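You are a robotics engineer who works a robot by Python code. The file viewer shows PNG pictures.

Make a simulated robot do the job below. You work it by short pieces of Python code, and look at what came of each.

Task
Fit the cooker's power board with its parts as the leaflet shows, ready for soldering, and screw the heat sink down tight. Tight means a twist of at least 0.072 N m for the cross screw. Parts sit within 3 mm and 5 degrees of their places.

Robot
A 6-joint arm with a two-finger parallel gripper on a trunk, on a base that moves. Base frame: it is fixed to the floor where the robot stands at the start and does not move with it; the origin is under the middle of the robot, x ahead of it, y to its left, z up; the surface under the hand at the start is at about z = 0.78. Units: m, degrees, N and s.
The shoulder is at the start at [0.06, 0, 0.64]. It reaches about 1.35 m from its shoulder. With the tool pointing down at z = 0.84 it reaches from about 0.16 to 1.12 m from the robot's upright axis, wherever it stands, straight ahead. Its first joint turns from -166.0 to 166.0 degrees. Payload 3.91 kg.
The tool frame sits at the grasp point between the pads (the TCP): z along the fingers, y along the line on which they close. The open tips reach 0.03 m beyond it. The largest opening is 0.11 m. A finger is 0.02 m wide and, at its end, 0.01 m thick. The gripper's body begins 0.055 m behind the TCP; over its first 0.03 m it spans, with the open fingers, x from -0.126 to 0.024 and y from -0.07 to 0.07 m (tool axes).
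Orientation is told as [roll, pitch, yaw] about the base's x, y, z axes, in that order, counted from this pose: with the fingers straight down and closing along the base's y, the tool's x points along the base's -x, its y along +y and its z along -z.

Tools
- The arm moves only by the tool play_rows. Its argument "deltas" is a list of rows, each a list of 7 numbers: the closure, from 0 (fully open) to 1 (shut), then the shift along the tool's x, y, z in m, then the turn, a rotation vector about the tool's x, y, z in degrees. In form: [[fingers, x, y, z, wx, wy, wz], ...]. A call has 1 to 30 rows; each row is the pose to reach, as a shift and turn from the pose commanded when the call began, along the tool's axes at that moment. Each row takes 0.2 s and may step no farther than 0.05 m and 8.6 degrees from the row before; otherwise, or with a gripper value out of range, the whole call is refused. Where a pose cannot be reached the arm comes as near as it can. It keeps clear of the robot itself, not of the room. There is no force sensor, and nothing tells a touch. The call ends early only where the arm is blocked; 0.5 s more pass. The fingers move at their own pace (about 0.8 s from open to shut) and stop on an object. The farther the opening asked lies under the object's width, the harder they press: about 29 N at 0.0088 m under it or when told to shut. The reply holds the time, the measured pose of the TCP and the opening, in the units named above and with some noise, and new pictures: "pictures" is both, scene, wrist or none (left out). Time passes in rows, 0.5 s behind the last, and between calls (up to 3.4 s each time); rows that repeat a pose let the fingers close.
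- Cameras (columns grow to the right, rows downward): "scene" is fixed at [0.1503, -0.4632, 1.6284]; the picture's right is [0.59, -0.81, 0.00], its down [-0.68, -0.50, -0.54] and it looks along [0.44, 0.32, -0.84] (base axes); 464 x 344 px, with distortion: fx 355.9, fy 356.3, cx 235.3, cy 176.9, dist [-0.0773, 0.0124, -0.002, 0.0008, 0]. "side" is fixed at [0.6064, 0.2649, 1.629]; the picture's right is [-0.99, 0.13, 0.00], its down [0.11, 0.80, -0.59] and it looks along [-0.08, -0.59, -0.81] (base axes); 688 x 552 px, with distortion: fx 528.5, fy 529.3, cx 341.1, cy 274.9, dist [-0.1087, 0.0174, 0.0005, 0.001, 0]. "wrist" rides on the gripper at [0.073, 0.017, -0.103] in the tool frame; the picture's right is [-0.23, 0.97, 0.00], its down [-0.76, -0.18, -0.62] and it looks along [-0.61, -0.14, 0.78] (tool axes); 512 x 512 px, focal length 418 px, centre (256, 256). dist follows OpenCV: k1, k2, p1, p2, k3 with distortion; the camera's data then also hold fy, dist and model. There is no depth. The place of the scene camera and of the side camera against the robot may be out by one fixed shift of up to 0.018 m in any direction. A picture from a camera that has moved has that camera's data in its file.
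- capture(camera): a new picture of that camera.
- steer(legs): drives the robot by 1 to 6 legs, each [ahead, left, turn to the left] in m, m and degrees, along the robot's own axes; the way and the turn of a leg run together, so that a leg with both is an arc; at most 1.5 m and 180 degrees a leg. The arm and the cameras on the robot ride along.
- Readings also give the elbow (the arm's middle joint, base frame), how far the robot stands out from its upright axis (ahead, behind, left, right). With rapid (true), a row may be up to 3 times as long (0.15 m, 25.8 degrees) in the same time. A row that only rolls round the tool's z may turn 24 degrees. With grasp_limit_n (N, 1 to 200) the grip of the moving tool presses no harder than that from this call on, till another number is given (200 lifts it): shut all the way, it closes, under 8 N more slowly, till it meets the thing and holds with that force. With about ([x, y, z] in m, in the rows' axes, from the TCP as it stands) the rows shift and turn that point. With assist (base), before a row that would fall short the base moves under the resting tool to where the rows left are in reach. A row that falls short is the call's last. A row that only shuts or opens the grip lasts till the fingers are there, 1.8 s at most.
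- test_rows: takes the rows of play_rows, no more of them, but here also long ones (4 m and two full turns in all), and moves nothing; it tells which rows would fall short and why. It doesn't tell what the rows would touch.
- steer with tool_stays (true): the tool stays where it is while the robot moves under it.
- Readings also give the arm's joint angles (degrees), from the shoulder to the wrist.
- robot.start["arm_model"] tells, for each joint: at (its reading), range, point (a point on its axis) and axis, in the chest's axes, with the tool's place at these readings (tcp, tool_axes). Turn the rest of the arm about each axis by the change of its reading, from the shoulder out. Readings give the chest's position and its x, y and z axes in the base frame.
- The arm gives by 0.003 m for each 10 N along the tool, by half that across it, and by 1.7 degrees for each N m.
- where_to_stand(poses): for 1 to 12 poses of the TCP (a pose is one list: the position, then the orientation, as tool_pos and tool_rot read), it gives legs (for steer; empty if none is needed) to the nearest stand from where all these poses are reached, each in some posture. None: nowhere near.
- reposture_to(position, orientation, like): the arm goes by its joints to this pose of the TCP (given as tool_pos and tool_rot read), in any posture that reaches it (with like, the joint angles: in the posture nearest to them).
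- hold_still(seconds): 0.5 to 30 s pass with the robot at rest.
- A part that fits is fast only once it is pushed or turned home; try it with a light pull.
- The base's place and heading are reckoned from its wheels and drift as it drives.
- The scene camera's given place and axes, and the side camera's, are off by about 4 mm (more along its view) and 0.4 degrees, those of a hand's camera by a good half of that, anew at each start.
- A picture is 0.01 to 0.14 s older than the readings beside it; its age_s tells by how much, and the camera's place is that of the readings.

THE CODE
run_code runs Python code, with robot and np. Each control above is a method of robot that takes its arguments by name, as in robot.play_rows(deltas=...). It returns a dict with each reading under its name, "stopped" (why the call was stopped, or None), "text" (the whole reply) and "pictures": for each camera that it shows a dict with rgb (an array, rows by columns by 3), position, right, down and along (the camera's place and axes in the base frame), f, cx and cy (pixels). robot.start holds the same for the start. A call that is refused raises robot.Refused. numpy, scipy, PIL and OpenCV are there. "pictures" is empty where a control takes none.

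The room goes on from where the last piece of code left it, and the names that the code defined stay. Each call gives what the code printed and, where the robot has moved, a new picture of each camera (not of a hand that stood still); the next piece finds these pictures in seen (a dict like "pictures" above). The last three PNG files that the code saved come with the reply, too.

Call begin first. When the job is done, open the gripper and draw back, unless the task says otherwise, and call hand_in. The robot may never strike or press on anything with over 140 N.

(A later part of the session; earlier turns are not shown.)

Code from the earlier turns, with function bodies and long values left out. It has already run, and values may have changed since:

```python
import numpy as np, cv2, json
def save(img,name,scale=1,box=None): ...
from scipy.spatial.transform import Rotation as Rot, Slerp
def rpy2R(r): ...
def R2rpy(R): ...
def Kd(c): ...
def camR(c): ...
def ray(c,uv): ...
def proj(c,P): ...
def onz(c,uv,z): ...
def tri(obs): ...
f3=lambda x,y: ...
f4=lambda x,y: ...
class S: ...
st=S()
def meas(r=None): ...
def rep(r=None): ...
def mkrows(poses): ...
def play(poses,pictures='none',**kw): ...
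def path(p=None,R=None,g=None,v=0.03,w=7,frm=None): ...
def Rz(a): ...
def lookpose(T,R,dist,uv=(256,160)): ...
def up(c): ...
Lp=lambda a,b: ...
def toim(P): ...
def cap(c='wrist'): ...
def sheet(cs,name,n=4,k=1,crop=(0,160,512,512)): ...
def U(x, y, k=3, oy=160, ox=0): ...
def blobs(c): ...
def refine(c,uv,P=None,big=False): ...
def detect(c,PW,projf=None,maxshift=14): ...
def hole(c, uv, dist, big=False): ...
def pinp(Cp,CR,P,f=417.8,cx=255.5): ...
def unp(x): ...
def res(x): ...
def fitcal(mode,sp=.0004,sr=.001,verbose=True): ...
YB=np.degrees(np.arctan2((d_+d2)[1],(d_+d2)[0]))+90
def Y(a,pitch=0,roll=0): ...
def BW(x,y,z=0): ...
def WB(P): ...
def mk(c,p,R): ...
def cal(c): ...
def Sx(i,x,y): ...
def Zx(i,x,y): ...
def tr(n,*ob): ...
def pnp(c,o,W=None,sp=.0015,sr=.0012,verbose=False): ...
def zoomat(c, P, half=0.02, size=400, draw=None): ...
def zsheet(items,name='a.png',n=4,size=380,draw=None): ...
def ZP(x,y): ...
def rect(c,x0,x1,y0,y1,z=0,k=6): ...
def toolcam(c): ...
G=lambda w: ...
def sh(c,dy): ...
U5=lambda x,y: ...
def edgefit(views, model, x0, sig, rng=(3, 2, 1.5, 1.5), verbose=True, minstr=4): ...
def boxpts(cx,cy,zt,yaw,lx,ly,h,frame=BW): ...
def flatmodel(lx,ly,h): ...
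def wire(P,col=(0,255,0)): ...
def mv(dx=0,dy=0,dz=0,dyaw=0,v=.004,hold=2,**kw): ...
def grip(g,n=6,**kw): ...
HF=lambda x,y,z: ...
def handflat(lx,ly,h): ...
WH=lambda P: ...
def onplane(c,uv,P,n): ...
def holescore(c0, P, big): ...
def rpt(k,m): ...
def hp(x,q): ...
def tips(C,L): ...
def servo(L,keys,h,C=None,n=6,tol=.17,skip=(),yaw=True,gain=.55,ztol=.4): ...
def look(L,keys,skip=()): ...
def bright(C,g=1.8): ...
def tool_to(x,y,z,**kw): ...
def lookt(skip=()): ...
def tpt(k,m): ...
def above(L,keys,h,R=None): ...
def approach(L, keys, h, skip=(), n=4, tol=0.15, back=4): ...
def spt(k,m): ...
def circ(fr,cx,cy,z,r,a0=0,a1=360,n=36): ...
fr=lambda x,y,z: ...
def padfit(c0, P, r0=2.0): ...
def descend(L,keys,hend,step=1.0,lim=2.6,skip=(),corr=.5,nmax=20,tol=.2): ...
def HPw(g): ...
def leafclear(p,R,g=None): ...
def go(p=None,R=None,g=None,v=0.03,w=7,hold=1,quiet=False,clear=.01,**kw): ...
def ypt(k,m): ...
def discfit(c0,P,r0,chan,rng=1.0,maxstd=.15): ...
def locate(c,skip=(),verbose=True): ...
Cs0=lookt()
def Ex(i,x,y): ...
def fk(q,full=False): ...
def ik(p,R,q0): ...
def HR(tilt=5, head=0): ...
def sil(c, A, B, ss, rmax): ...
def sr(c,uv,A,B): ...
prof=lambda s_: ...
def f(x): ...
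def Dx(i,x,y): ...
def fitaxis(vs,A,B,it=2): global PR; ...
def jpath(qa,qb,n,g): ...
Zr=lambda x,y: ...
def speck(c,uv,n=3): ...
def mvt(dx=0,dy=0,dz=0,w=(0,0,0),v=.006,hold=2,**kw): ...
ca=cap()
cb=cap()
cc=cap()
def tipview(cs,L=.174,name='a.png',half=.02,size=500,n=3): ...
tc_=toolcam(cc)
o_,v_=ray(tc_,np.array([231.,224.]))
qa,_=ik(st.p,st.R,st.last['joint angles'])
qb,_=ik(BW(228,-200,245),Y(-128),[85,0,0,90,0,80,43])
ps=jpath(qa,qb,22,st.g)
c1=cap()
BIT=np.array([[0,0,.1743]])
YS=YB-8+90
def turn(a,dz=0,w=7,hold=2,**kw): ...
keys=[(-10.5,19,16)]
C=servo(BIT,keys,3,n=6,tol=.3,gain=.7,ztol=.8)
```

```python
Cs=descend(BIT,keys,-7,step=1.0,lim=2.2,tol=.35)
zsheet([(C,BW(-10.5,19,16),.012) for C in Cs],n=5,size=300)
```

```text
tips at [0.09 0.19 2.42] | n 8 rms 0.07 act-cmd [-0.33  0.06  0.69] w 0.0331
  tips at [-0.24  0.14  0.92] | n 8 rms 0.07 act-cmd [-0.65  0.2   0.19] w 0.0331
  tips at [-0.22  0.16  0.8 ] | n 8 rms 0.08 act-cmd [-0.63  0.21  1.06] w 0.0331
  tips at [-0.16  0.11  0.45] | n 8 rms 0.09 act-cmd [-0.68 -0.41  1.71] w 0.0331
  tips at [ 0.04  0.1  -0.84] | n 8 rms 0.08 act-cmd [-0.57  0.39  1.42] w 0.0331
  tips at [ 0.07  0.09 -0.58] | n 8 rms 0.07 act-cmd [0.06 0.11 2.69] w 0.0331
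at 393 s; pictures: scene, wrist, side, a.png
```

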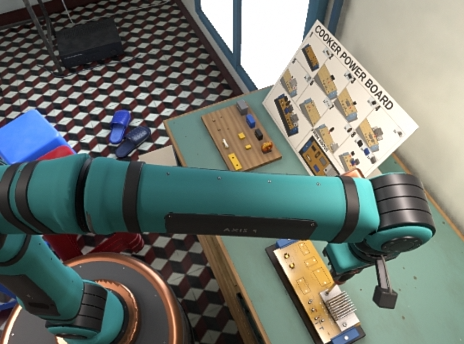

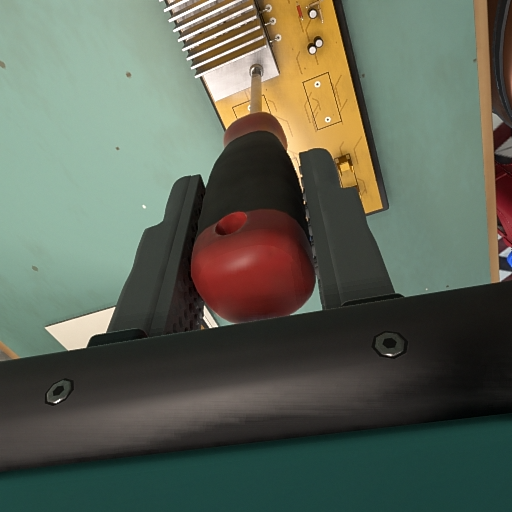

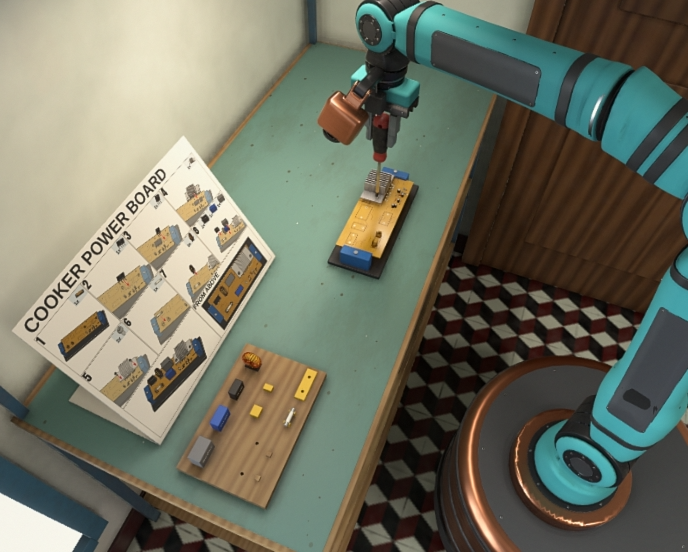

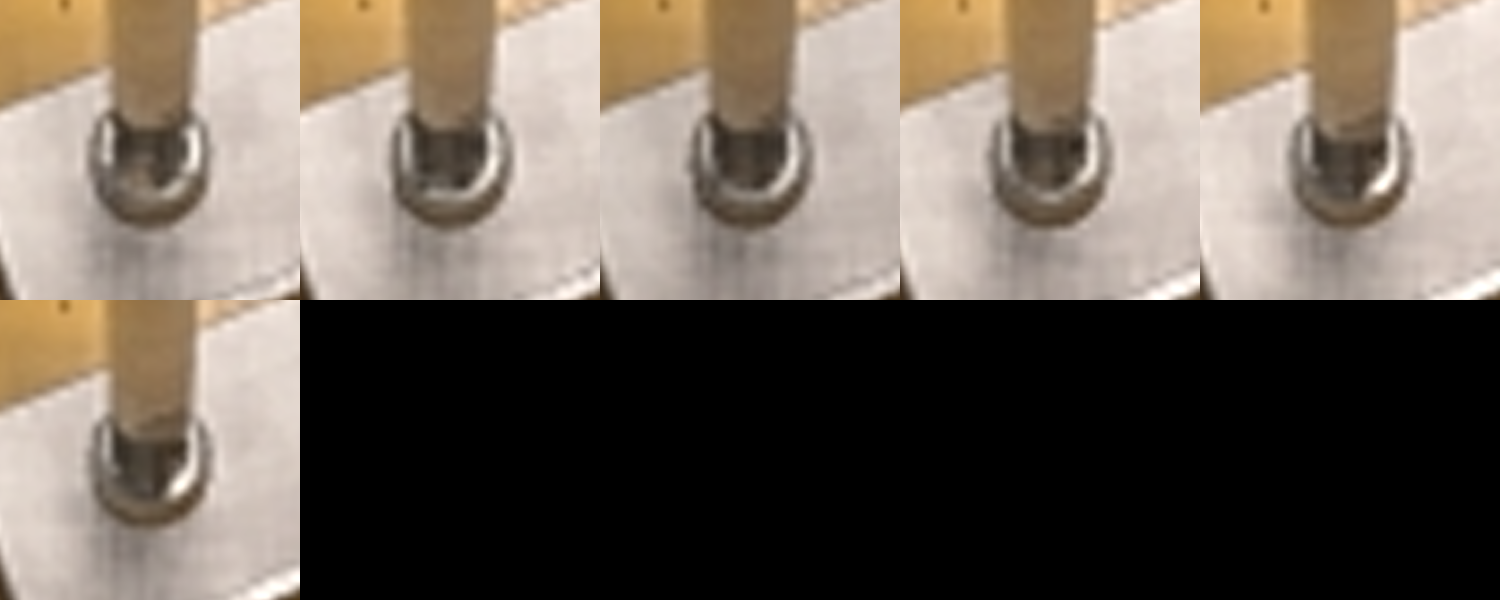

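```python
def lk(show=True):
    c=cap(); C=locate(c,verbose=False)
    if C is None: print('  no fix',st.last['joint angles'][6]); return None
    C['d']=WB(C['p'])-WB(c['cp']); C['raw']=c
    C['lag']=np.degrees(Rot.from_matrix(C['R']@c['cR'].T).as_rotvec()[2]); C['lagm']=np.degrees(Rot.from_matrix(c['tR']@c['cR'].T).as_rotvec()[2])
    C['tip']=tips(C,BIT)[0]
    if show: print('  q7',st.last['joint angles'][6],'tip',np.round(C['tip'],2),'n',C['n'],'act-cmd',np.round(C['d'],2),'lag %.2f meas %.2f'%(C['lag'],C['lagm']),'w',st.last['width'])
    return C
for i in range(3): turn(-15,w=5); C=lk()
mv(0,0,28,quiet=True); C=lk()
def screwview(Cs,x_,z=15,name='a.png',n=4,size=380):
    ims=[]
    for C in Cs:
        im=rect(C,x_-6,x_+6,13,25,z,k=size/12)[:size,:size]; im=np.ascontiguousarray(im); ims.append(cv2.resize(im,(size,size)))
    while len(ims)%n: ims.append(ims[0]*0)
    save(np.vstack([np.hstack(ims[i:i+n]) for i in range(0,len(ims),n)]),name)
screwview([Cs0,locate(c1,verbose=False),C],-10.5,15,n=3,size=480)
```

```text
q7 -92.0 tip [-10.45  19.06  15.28] n 7 act-cmd [ 0.12 -0.02  2.54] lag 0.03 meas -0.06 w 0.0331
  q7 -77.0 tip [-10.4  19.1  15.1] n 12 act-cmd [0.58 0.43 2.37] lag 0.02 meas 0.04 w 0.0331
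  q7 -62.0 tip [-10.42  19.11  15.14] n 14 act-cmd [-0.3  -0.08  2.41] lag 0.07 meas 0.04 w 0.0331
  q7 -62.0 tip [-9.77 18.66 41.57] n 12 act-cmd [ 0.61 -0.16  0.83] lag 0.02 meas 0.14 w 0.0331
at 399 s; pictures: scene, wrist, side, a.png
```

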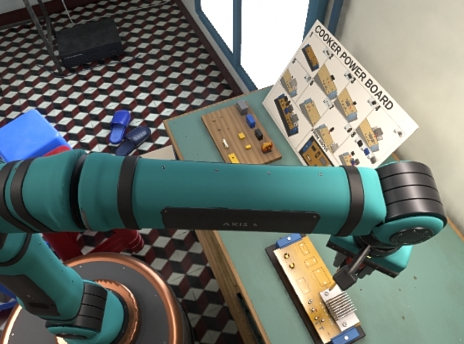

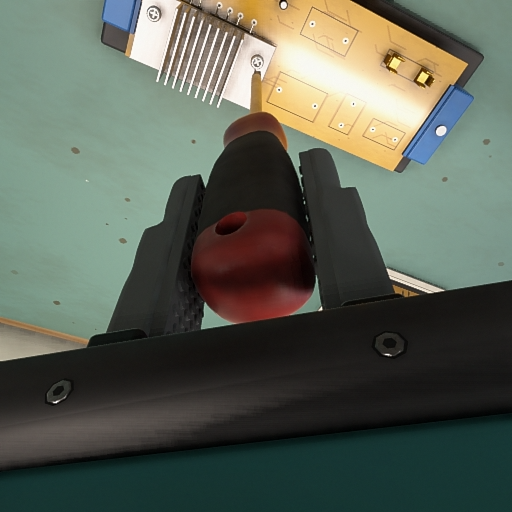

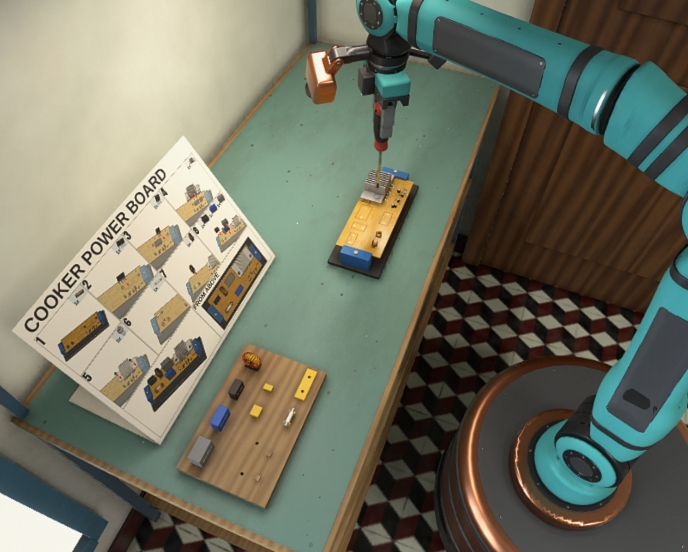

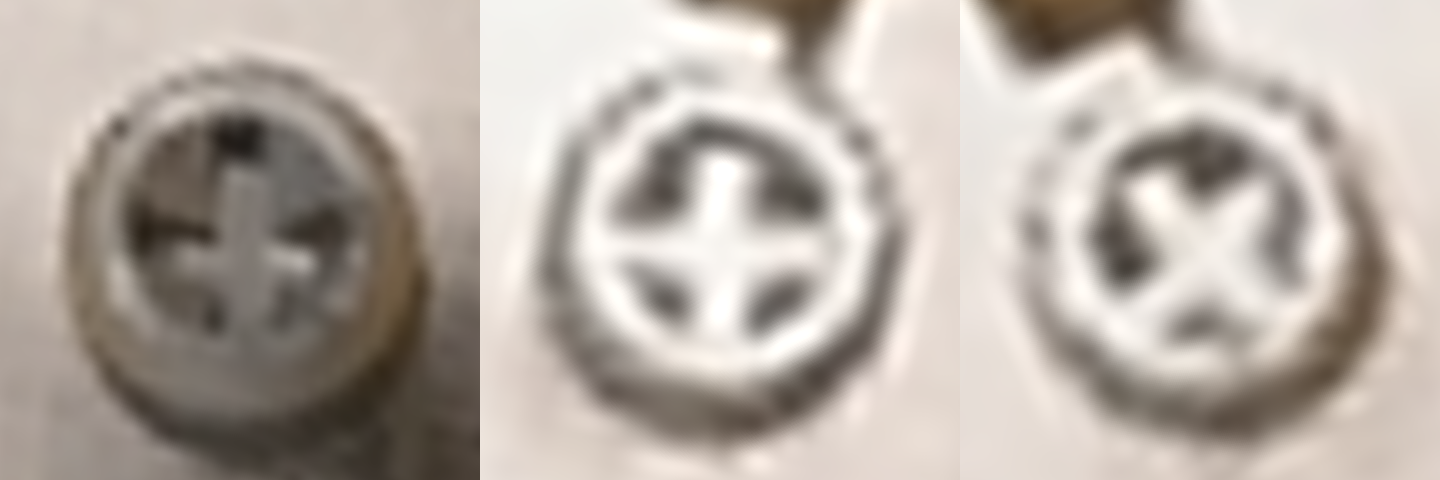

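```python
grip(st.g,3,grasp_limit_n=15)
def yawnow(): return R2rpy(st.R)[2]
def engage(x_,ztop,press=2.3):
    keys=[(x_,19,ztop)]
    import io,contextlib
    with contextlib.redirect_stdout(io.StringIO()):
        go(above(BIT,keys,3.5),v=.005,hold=2); C=servo(BIT,keys,2.5,n=5,tol=.35,gain=.7,ztol=1.2)
        Cs=descend(BIT,keys,-5,step=1.0,lim=press,tol=.35)
    C=Cs[-1]; print('engaged: tip',np.round(tips(C,BIT)[0],2),'act-cmd',np.round(C['d'],2),'yaw',round(yawnow(),1)); return C
def stroke(total,step=15,press=2.5,laglim=.4,z0=None):
    done=0; log=[]; dz=0
    while done<total-1e-6:
        a=min(step,total-done); turn(-a,dz=dz,w=5,hold=1); done+=a; C=lk(); dz=0
        if C is None: continue
        log.append(C)
        dz=float(np.clip((C['d'][2]-press)*.5,-.4,0))
        zmin=min(c['tip'][2] for c in log)
        if (C['lag']+C['lagm'])/2>laglim or C['tip'][2]>zmin+.9: print('  resistance after',done); break
    return done,log
go(BW(-10.5,19,200),quiet=True); turn(90)
C=engage(-10.5,15.2)
done,log=stroke(270)
tipview([cc,log[-1]['raw']],n=2)
```

```text
t 399.2 pos [ 0.4282 -0.5065  1.0379] rot [0.3, 0.2, 7.9] w 0.0334 err_mm [1.1 0.9 1.7] err_deg [0.3 0.2 0.1] stop None
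engaged: tip [-10.22  19.21  15.37] act-cmd [0.18 0.12 3.4 ] yaw 97.8
  q7 -136.8 tip [-10.19  19.13  14.94] n 11 act-cmd [0.05 0.03 2.97] lag -0.13 meas -0.26 w 0.0334
  q7 -121.8 tip [-10.16  19.04  14.92] n 9 act-cmd [-0.25 -0.32  2.96] lag -0.09 meas -0.06 w 0.0334
  q7 -107.1 tip [-10.14  18.93  14.78] n 8 act-cmd [-0.05 -0.4   2.81] lag 0.19 meas 0.24 w 0.0334
  q7 -91.7 tip [-10.2   18.86  14.95] n 8 act-cmd [-0.69 -0.27  2.98] lag -0.03 meas -0.06 w 0.0334
  q7 -77.0 tip [-10.22  18.77  14.9 ] n 13 act-cmd [ 0.05 -0.24  2.93] lag 0.00 meas -0.06 w 0.0334
  q7 -61.9 tip [-10.35  18.75  14.78] n 14 act-cmd [-0.56  0.17  2.82] lag 0.11 meas 0.14 w 0.0334
  q7 -47.2 tip [-10.32  18.75  14.83] n 13 act-cmd [-0.09 -0.83  2.86] lag 0.25 meas 0.24 w 0.0334
  q7 -31.9 tip [-10.45  18.81  14.91] n 9 act-cmd [-0.28  0.07  2.94] lag 0.02 meas -0.06 w 0.0334
  q7 -16.9 tip [-10.45  18.82  14.8 ] n 9 act-cmd [-0.33  0.13  2.84] lag 0.16 meas 0.04 w 0.0334
  q7 -1.9 tip [-10.5   18.9   14.64] n 11 act-cmd [-0.36  0.04  2.68] lag 0.08 meas 0.04 w 0.0334
  q7 13.0 tip [-10.46  18.87  14.84] n 8 act-cmd [-0.08 -0.69  2.88] lag 0.13 meas 0.14 w 0.0334
  q7 28.0 tip [-10.5   18.88  14.83] n 8 act-cmd [-0.1  -0.47  2.87] lag 0.15 meas 0.14 w 0.0334
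  q7 43.0 tip [-10.43  18.86  14.46] n 8 act-cmd [-0.71 -0.45  2.5 ] lag 0.16 meas 0.14 w 0.0334
  q7 58.1 tip [-10.59  18.85  14.71] n 6 act-cmd [-1.05 -0.79  2.74] lag 0.03 meas 0.04 w 0.0334
  q7 73.1 tip [-10.64  18.9   14.73] n 6 act-cmd [-0.92 -0.19  2.76] lag 0.13 meas 0.14 w 0.0334
  q7 87.9 tip [-10.75  19.04  14.93] n 6 act-cmd [-0.82 -0.21  2.96] lag 0.21 meas 0.24 w 0.0334
  q7 103.1 tip [-10.7   19.05  14.52] n 6 act-cmd [-0.66 -0.32  2.55] lag -0.06 meas 0.04 w 0.0334
  q7 118.0 tip [-10.64  19.15  14.57] n 6 act-cmd [-0.79 -0.18  2.61] lag 0.14 meas 0.14 w 0.0334
at 430 s; pictures: scene, wrist, side, a.png
```

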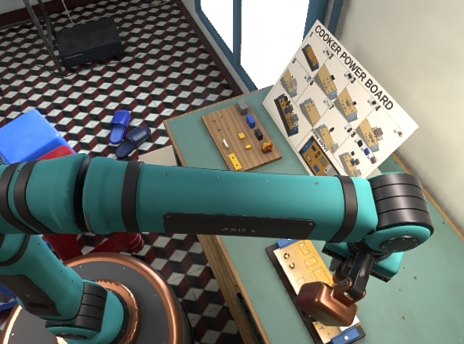

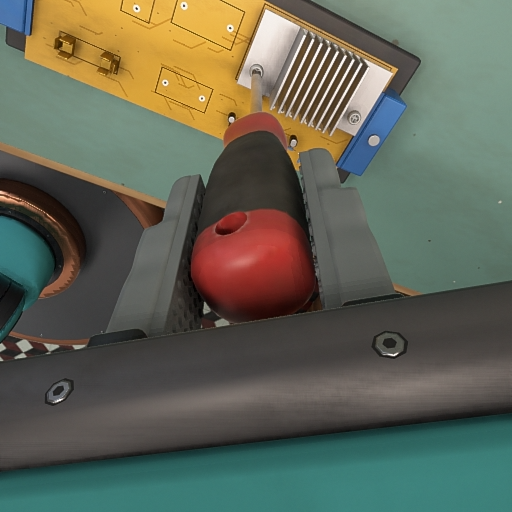

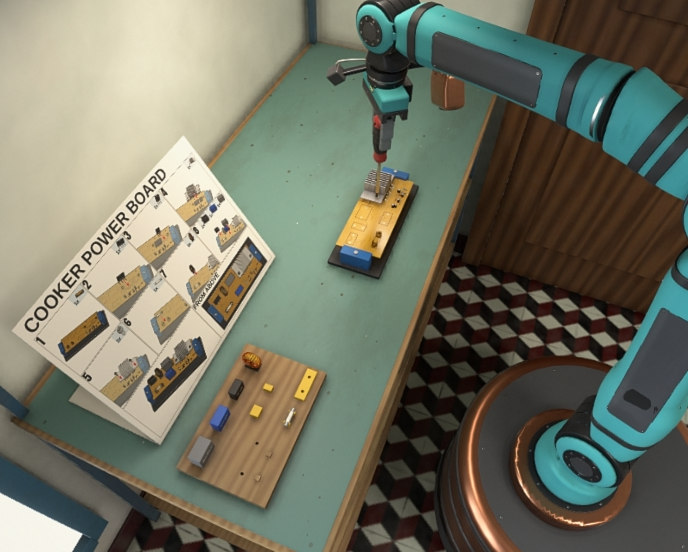

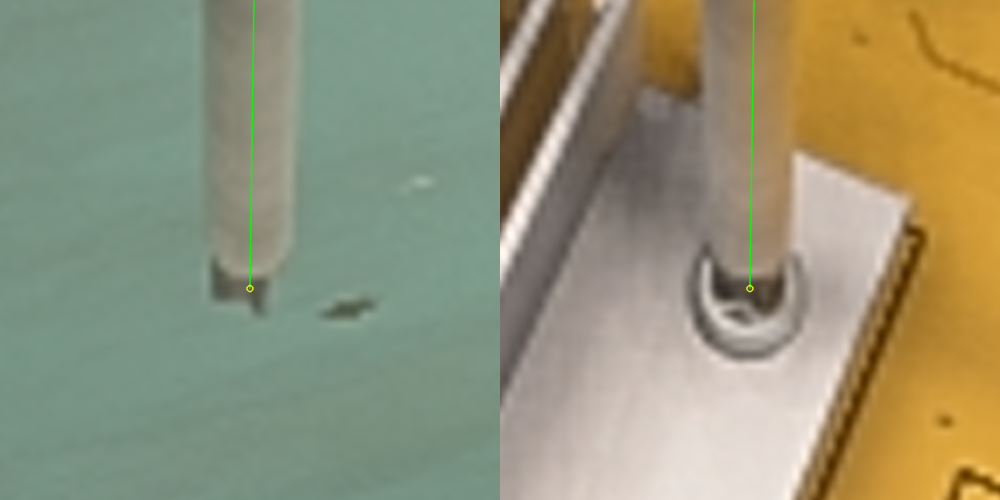

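```python
import io,contextlib
def quietly(f,*a,**k):
    with contextlib.redirect_stdout(io.StringIO()): return f(*a,**k)
def show(log):
    print('  z   ',' '.join('%.1f'%c['tip'][2] for c in log)); print('  lag ',' '.join('%.2f'%((c['lag']+c['lagm'])/2) for c in log)); print('  push',' '.join('%.1f'%c['d'][2] for c in log))
def cycle(x_,ztop,back=270,total=270,**kw):
    mv(0,0,9,quiet=True,hold=1); turn(back,w=8); engage(x_,ztop)
    done,log=quietly(stroke,total,**kw); print('stroke',done); show(log); return done,log
zt=14.6
for i in range(2):
    done,log=cycle(-10.5,zt); zt=np.mean([c['tip'][2] for c in log[-4:]])
    if done<270: break
tipview([cc,log[-1]['raw']],n=2)
```

```text
engaged: tip [-10.46  19.15  14.65] act-cmd [-0.58  0.42  2.89] yaw 97.8
stroke 270
  z    14.3 14.4 14.2 14.6 14.5 14.0 14.2 14.2 14.2 13.8 14.1 13.7 13.8 14.1 14.5 13.9 14.0 14.0
  lag  0.24 -0.05 0.11 0.13 0.10 0.20 0.21 -0.09 0.15 0.23 -0.04 0.16 -0.15 0.11 0.10 0.18 0.04 0.12
  push 2.5 2.6 2.5 2.9 2.8 2.3 2.6 2.5 2.6 2.2 2.6 2.3 2.4 2.7 3.2 2.5 2.7 2.7
engaged: tip [-10.57  19.25  13.76] act-cmd [-1.04  0.7   2.34] yaw 97.8
stroke 270
  z    14.0 13.9 13.8 13.9 13.7 13.7 13.9 13.6 13.5 13.5 13.6 13.5 13.1 13.6 13.3 13.0 13.3 13.4
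  lag  -0.12 0.03 0.10 0.13 0.09 -0.04 0.20 -0.06 0.13 0.14 -0.11 0.12 0.13 0.06 0.13 0.19 -0.03 0.06
  push 2.5 2.5 2.4 2.6 2.4 2.4 2.6 2.4 2.3 2.4 2.6 2.4 2.1 2.8 2.5 2.2 2.7 2.8
at 498 s; pictures: scene, wrist, side, a.png
```

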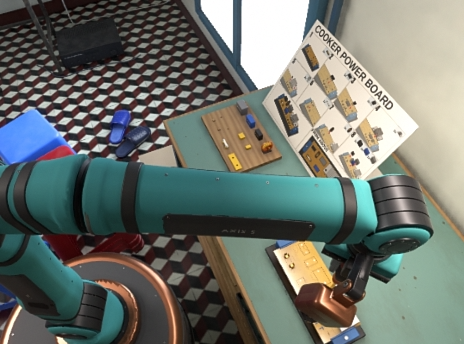

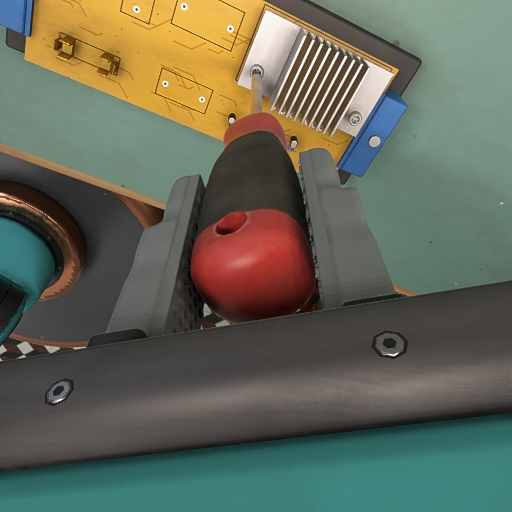

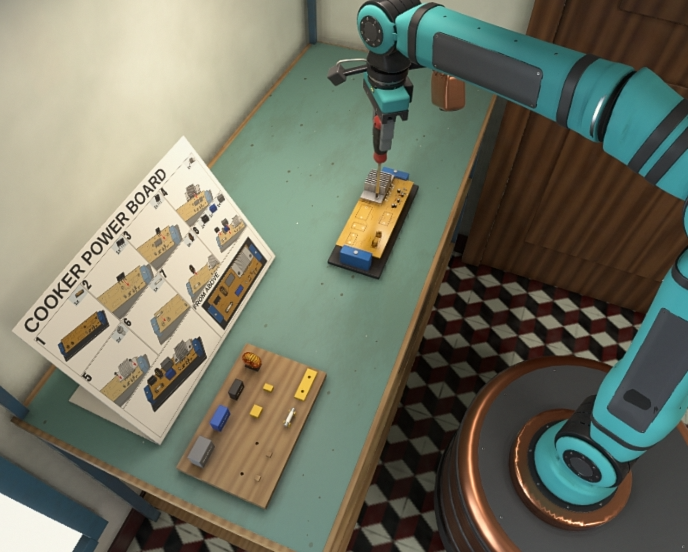

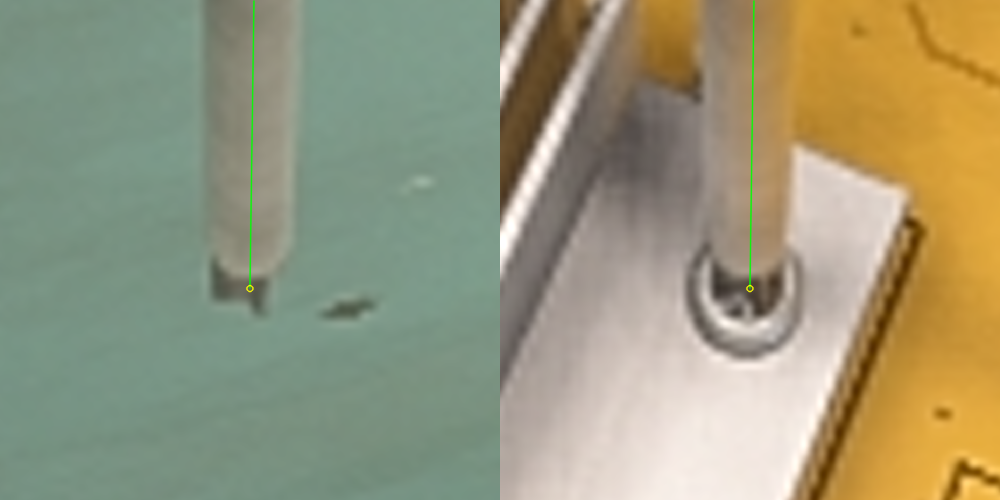

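```python
def holepx(c):
    im=c['rgb'][205:245,200:262].astype(float); r=im[...,0]
    m=cv2.GaussianBlur(r,(0,0),.8); ring=np.percentile(m[(im[...,0]>1.5*im[...,1])],75)
    return m/ring
def slip(c):
    # turn of the handle in the jaws, from the shift of its hanging hole
    a=cv2.Laplacian(cv2.GaussianBlur(np.log(cc['rgb'][...,0].astype(np.float32)+10),(0,0),1.5),cv2.CV_32F); b=cv2.Laplacian(cv2.GaussianBlur(np.log(c['rgb'][...,0].astype(np.float32)+10),(0,0),1.5),cv2.CV_32F)
    S_=cv2.matchTemplate(b[190:260,170:300],a[209:240,212:251],cv2.TM_CCOEFF_NORMED); S_=cv2.resize(S_,None,fx=5,fy=5,interpolation=cv2.INTER_CUBIC)
    j=np.unravel_index(S_.argmax(),S_.shape); return np.array([(j[1]-2)/5+170-212,(j[0]-2)/5+190-209]),S_.max()
print([tuple(np.round(slip(c['raw'])[0],1).tolist()) for c in log])
def show(log):
    print('  z   ',' '.join('%.1f'%c['tip'][2] for c in log)); print('  lag ',' '.join('%.2f'%((c['lag']+c['lagm'])/2) for c in log)); print('  push',' '.join('%.1f'%c['d'][2] for c in log)); print('  slip',' '.join('%.1f'%slip(c['raw'])[0][0] for c in log))
def stroke(total,step=15,press=2.5,laglim=.33):
    done=0; log=[]; dz=0; s0=None
    while done<total-1e-6:
        a=min(step,total-done); turn(-a,dz=dz,w=5,hold=1); done+=a; C=lk(); dz=0
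        if C is None: continue
        log.append(C); sl=slip(C['raw'])[0][0]; s0=sl if s0 is None else s0
        dz=float(np.clip((C['d'][2]-press)*.5,-.4,0))
        zref=np.mean([c['tip'][2] for c in log[-5:-1]]) if len(log)>2 else 99
        if (C['lag']+C['lagm'])/2>laglim or C['tip'][2]>zref+.8 or abs(sl-s0)>2.5: break
    return done,log
for i in range(2):
    done,log=cycle(-10.5,zt); zt=np.mean([c['tip'][2] for c in log[-4:]])
    if done<270: break
tipview([cc,log[-1]['raw']],n=2)
```

```text
[(-0.2, 1.0), (-14.4, -10.6), (-14.4, -10.6), (-13.6, -11.4), (0.2, 0.6), (0.2, 0.4), (0.4, -0.2), (0.4, 0.0), (0.6, -0.2), (0.4, -0.2), (0.6, 0.2), (0.6, 0.4), (-19.6, -7.8), (-18.4, -8.6), (-18.4, -8.6), (-18.4, -8.6), (0.6, 0.6), (0.6, 0.2)]
engaged: tip [-10.5   19.29  13.12] act-cmd [-0.71  0.14  2.9 ] yaw 97.8
stroke 30
  z    13.2 13.5
  lag  -0.14 0.04
  push 3.0 3.3
  slip 0.0 -14.4
at 515 s; pictures: scene, wrist, side, a.png
```

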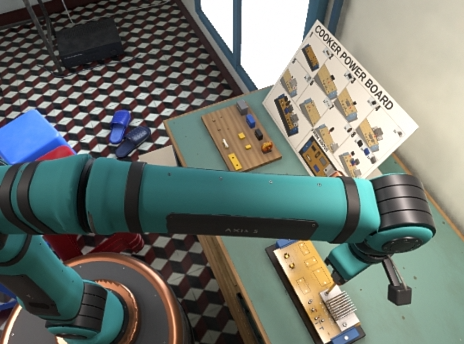

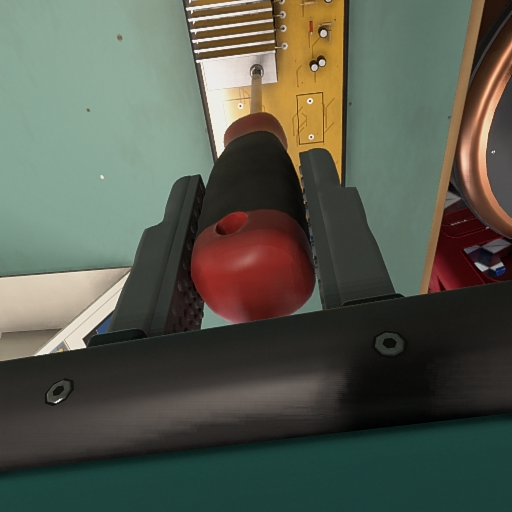

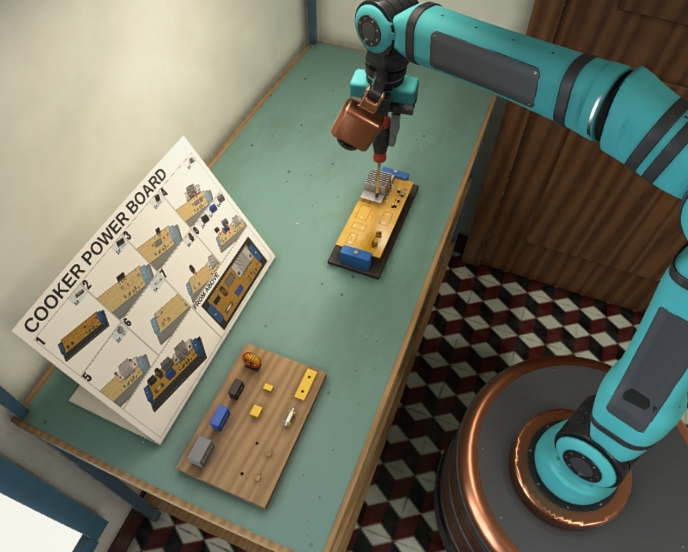

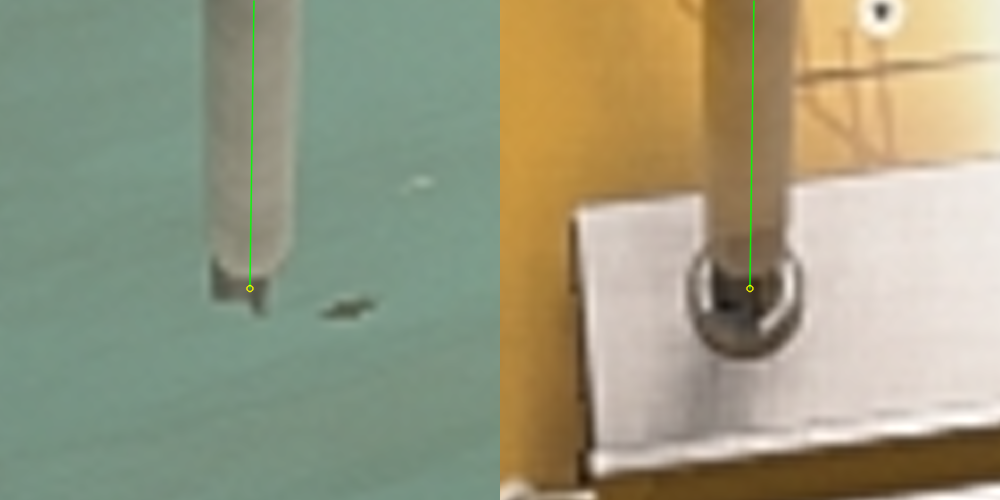

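```python
def gm(c):
    g=cv2.GaussianBlur(np.log(c['rgb'][...,0].astype(np.float32)+10),(0,0),.8); m=np.hypot(cv2.Sobel(g,cv2.CV_32F,1,0),cv2.Sobel(g,cv2.CV_32F,0,1)); return np.minimum(m,.5)
GM0=gm(cc)
def slip(c):
    S_=cv2.matchTemplate(gm(c)[205:245,190:275],GM0[209:240,212:251],cv2.TM_CCOEFF_NORMED); S_=cv2.resize(S_,None,fx=5,fy=5,interpolation=cv2.INTER_CUBIC)
    j=np.unravel_index(S_.argmax(),S_.shape); return np.array([(j[1]-2)/5+190-212,(j[0]-2)/5+205-209]),S_.max()
print([slip(c['raw']) for c in log])
done,log=quietly(stroke,240); print(done); show(log); zt=np.mean([c['tip'][2] for c in log[-4:]])
if done==240:
    done,log=cycle(-10.5,zt); zt=np.mean([c['tip'][2] for c in log[-4:]])
tipview([cc,log[-1]['raw']],n=2)
```

```text
[(array([ 0.6, -0.6]), np.float32(0.7015873)), (array([ 0.8, -0.6]), np.float32(0.65519655))]
45
  z    13.3 12.9 13.1
  lag  0.12 0.06 0.36
  push 3.1 2.7 2.9
  slip 0.8 0.8 0.8
at 518 s; pictures: scene, wrist, side, a.png
```

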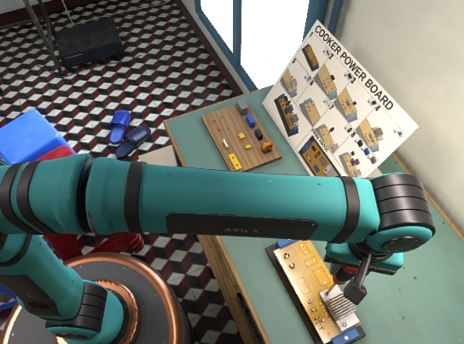

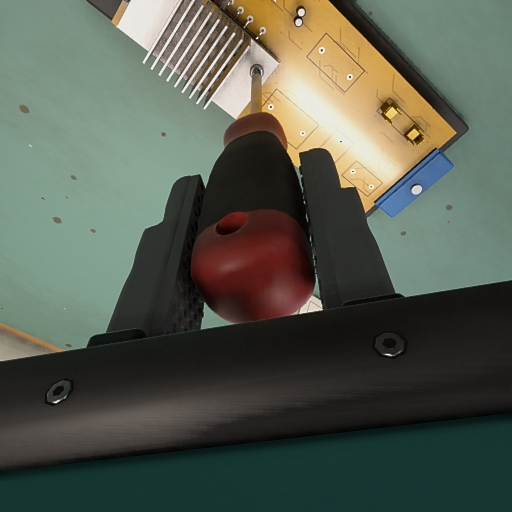

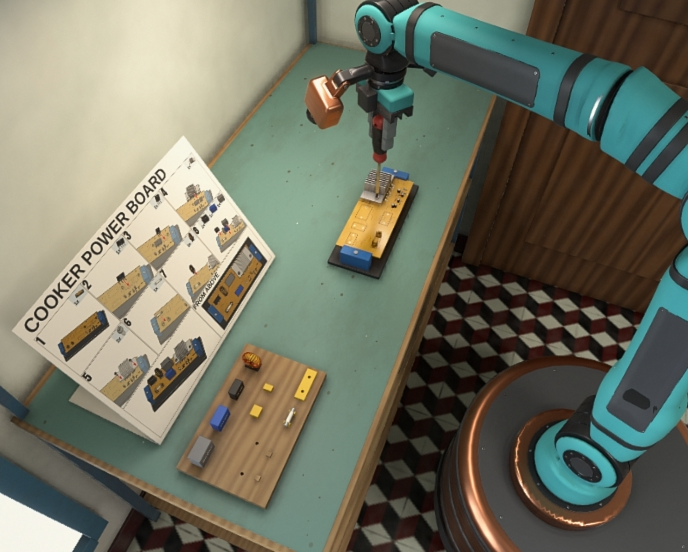

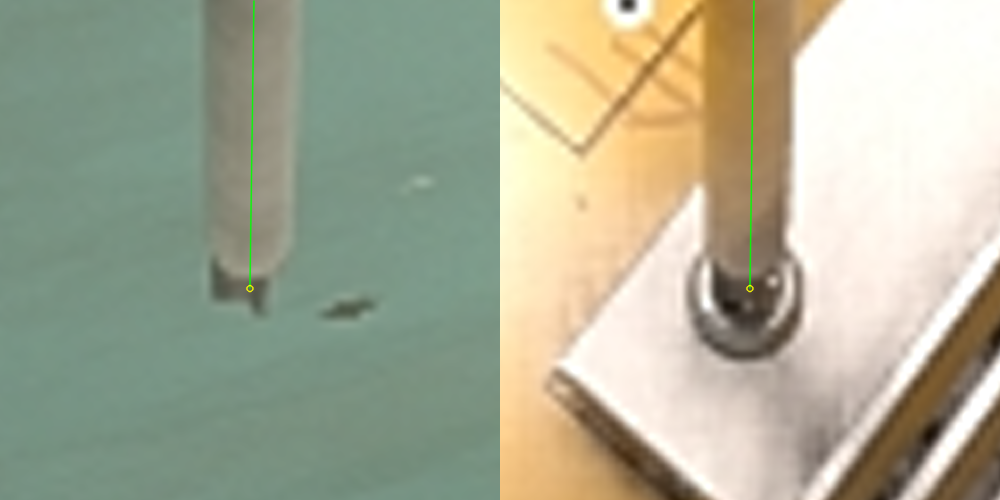

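```python
done,log=quietly(stroke,45,step=5,laglim=.5); print(done,yawnow()); show(log)
```

```text
45 -22.2436870891471
  z    13.1 12.9 12.9 13.0 13.1 13.1 13.0 12.9 13.0
  lag  -0.17 -0.01 0.01 0.29 -0.04 -0.15 -0.11 0.27 0.15
  push 2.8 2.7 2.6 2.8 2.8 2.9 2.8 2.7 2.7
  slip 0.8 0.6 0.4 0.4 0.6 0.8 0.8 0.6 0.6
at 524 s; pictures: scene, wrist, side
```

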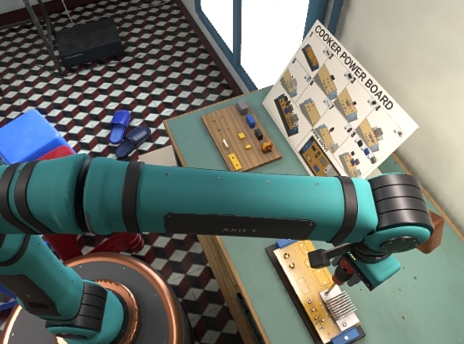

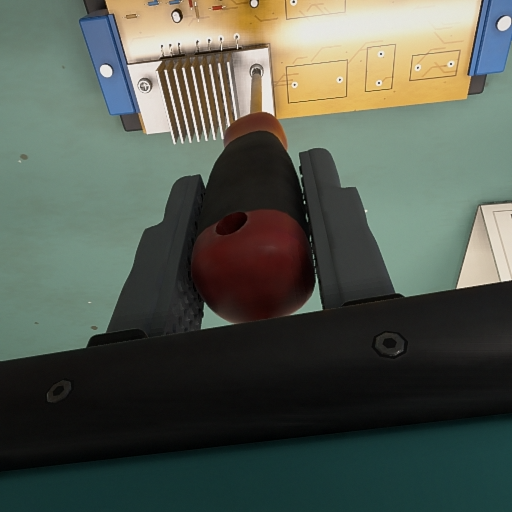

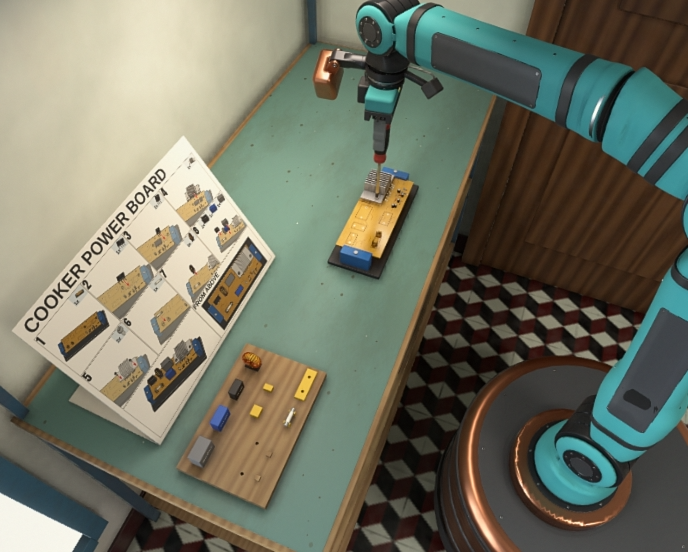

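```python
done,log=quietly(stroke,150,step=10,laglim=.48); print(done,yawnow()); show(log); zt=np.mean([c['tip'][2] for c in log[-4:]])
if done==150:
    done,log=cycle(-10.5,zt,step=10,laglim=.48); zt=np.mean([c['tip'][2] for c in log[-4:]]); print(yawnow())
tipview([c['raw'] for c in log[-6:]],n=3)
```

```text
150 -172.24368708914704
  z    13.0 12.8 12.9 12.9 12.7 12.8 12.5 12.4 13.0 12.9 12.6 12.8 12.9 12.7 12.8
  lag  -0.01 -0.06 0.17 -0.08 0.08 0.09 -0.06 0.06 -0.02 -0.04 0.13 -0.03 -0.03 0.36 0.14
  push 2.8 2.6 2.7 2.7 2.4 2.6 2.3 2.3 3.0 2.9 2.6 2.8 2.9 2.7 2.8
  slip 0.8 0.8 0.8 0.8 0.8 0.6 0.0 -0.2 0.2 0.4 0.2 -0.2 0.0 0.2 0.4
engaged: tip [-10.5   19.27  12.91] act-cmd [-0.06  0.    3.42] yaw 97.8
stroke 270
  z    12.7 12.8 12.5 12.7 12.4 12.2 12.4 12.4 12.4 12.3 12.3 12.5 12.4 12.4 12.1 12.3 12.2 12.5 12.2 12.1 11.8 12.3 12.0 12.2 12.2 12.3 12.2
  lag  0.02 0.10 -0.12 0.13 -0.13 0.16 0.37 0.13 -0.00 -0.03 0.04 -0.11 0.12 -0.11 0.01 0.13 0.02 0.14 0.10 0.04 -0.06 0.22 0.02 -0.04 0.06 0.04 0.01
  push 3.2 3.3 3.0 3.2 2.9 2.7 2.9 2.9 2.9 2.9 2.8 3.0 2.9 2.9 2.7 2.9 2.7 3.0 2.7 2.6 2.4 2.9 2.6 2.8 2.8 2.9 2.8
  slip 0.6 0.8 0.8 1.0 1.2 1.2 1.0 0.8 0.4 0.6 1.0 0.8 1.0 1.0 0.8 1.0 1.0 0.6 0.4 0.0 0.2 0.6 0.4 0.2 0.2 0.4 0.4
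-172.24368708914702
at 575 s; pictures: scene, wrist, side, a.png
```

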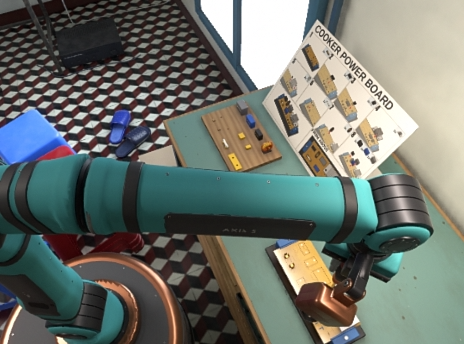

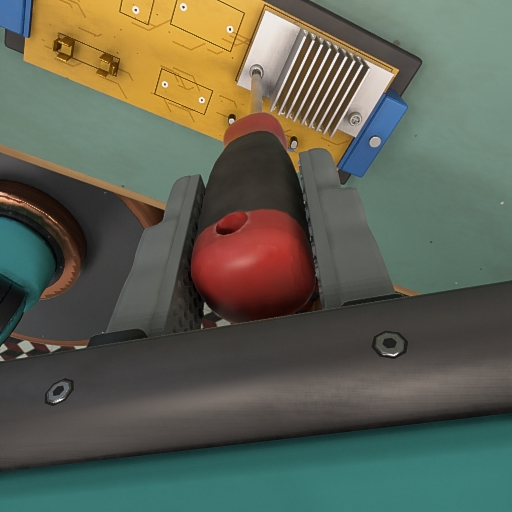

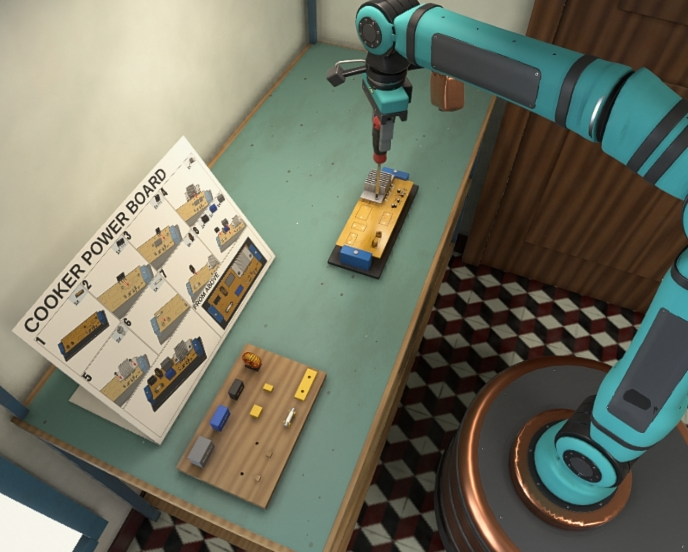

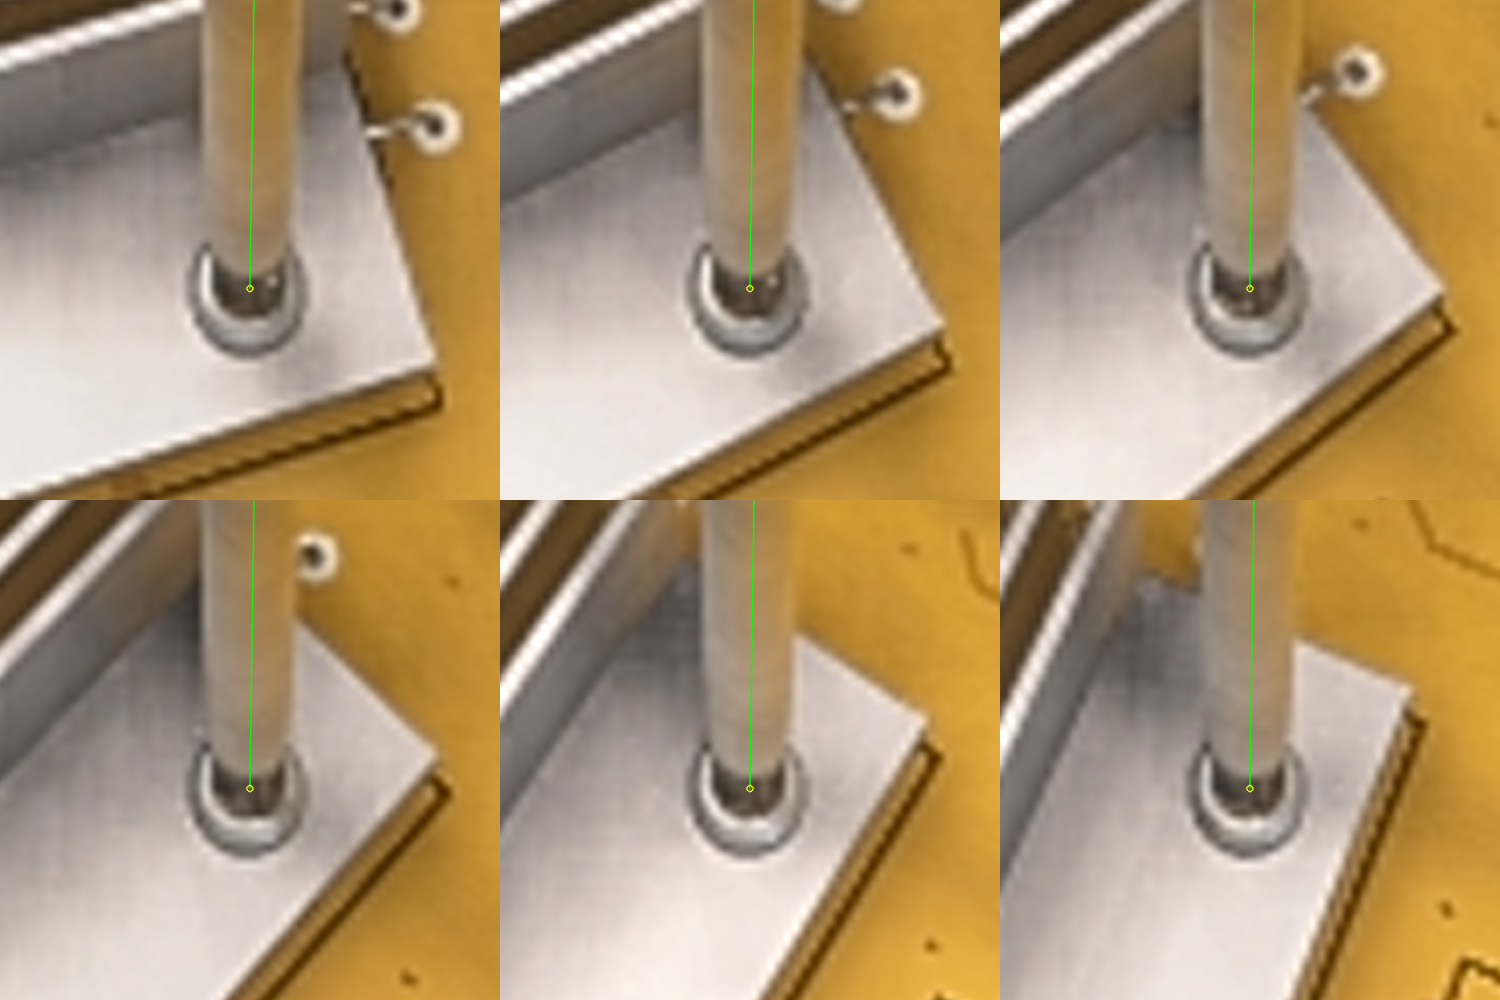

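```python
done,log=cycle(-10.5,zt,step=10,laglim=.48); zt=np.mean([c['tip'][2] for c in log[-4:]]); print(yawnow())
tipview([c['raw'] for c in log[-6:]],n=3)
```

```text
engaged: tip [-10.37  19.17  11.81] act-cmd [-0.05 -0.6   3.04] yaw 97.8
stroke 90
  z    11.7 12.2 11.7 12.0 11.8 11.5 11.8 11.6 11.9
  lag  -0.04 -0.06 -0.01 0.41 0.04 0.05 0.05 0.03 0.52
  push 3.0 3.4 2.9 3.2 3.1 2.7 3.1 2.8 3.1
  slip 0.6 1.0 1.0 1.2 1.4 1.2 1.0 0.8 0.4
7.756312910852981
at 596 s; pictures: scene, wrist, side, a.png
```

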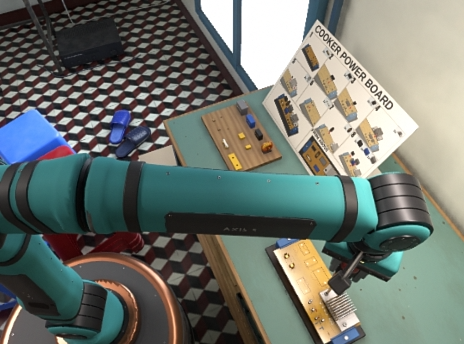

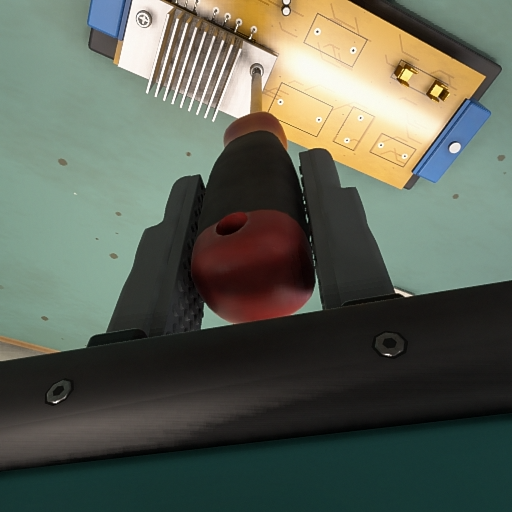

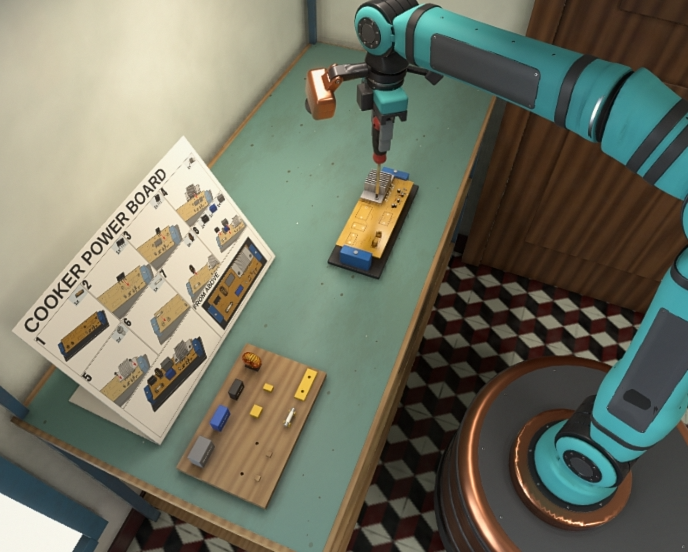

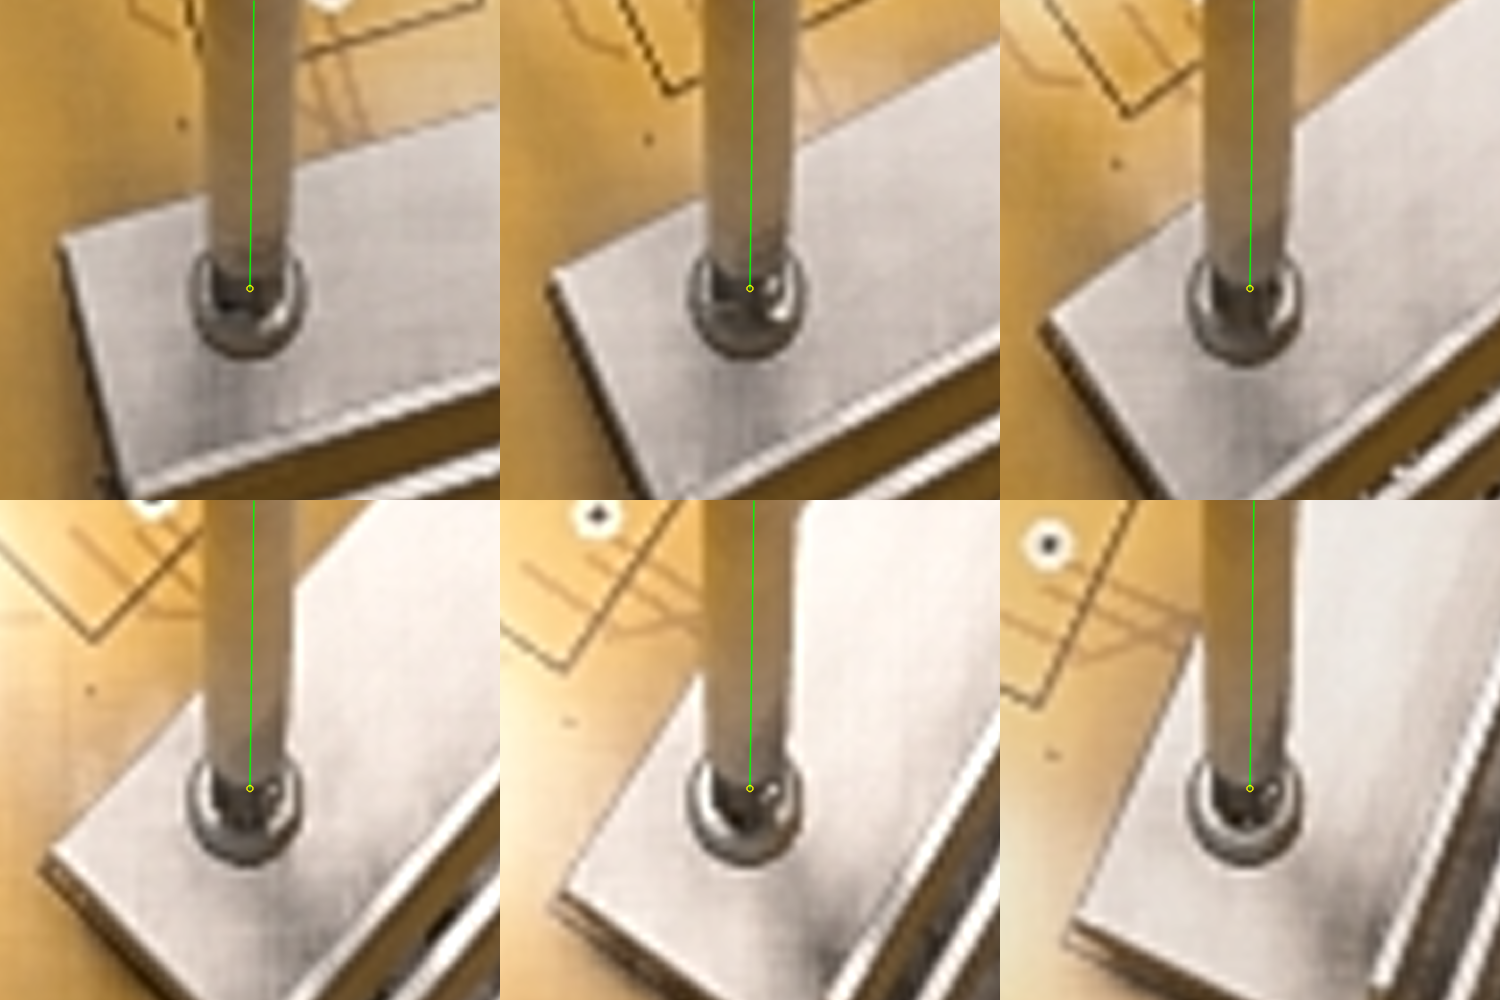

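```python
done,log=quietly(stroke,24,step=3,laglim=.9); print(done,yawnow()); show(log)
```

```text
24 -16.24368708914703
  z    11.9 11.6 11.7 11.9 11.9 11.7 11.8 11.9
  lag  0.06 0.04 0.27 0.37 0.22 0.39 0.02 0.51
  push 3.1 2.8 2.9 3.1 3.2 3.0 3.1 3.2
  slip 0.6 0.6 0.8 0.8 1.0 1.0 0.8 0.8
at 602 s; pictures: scene, wrist, side
```

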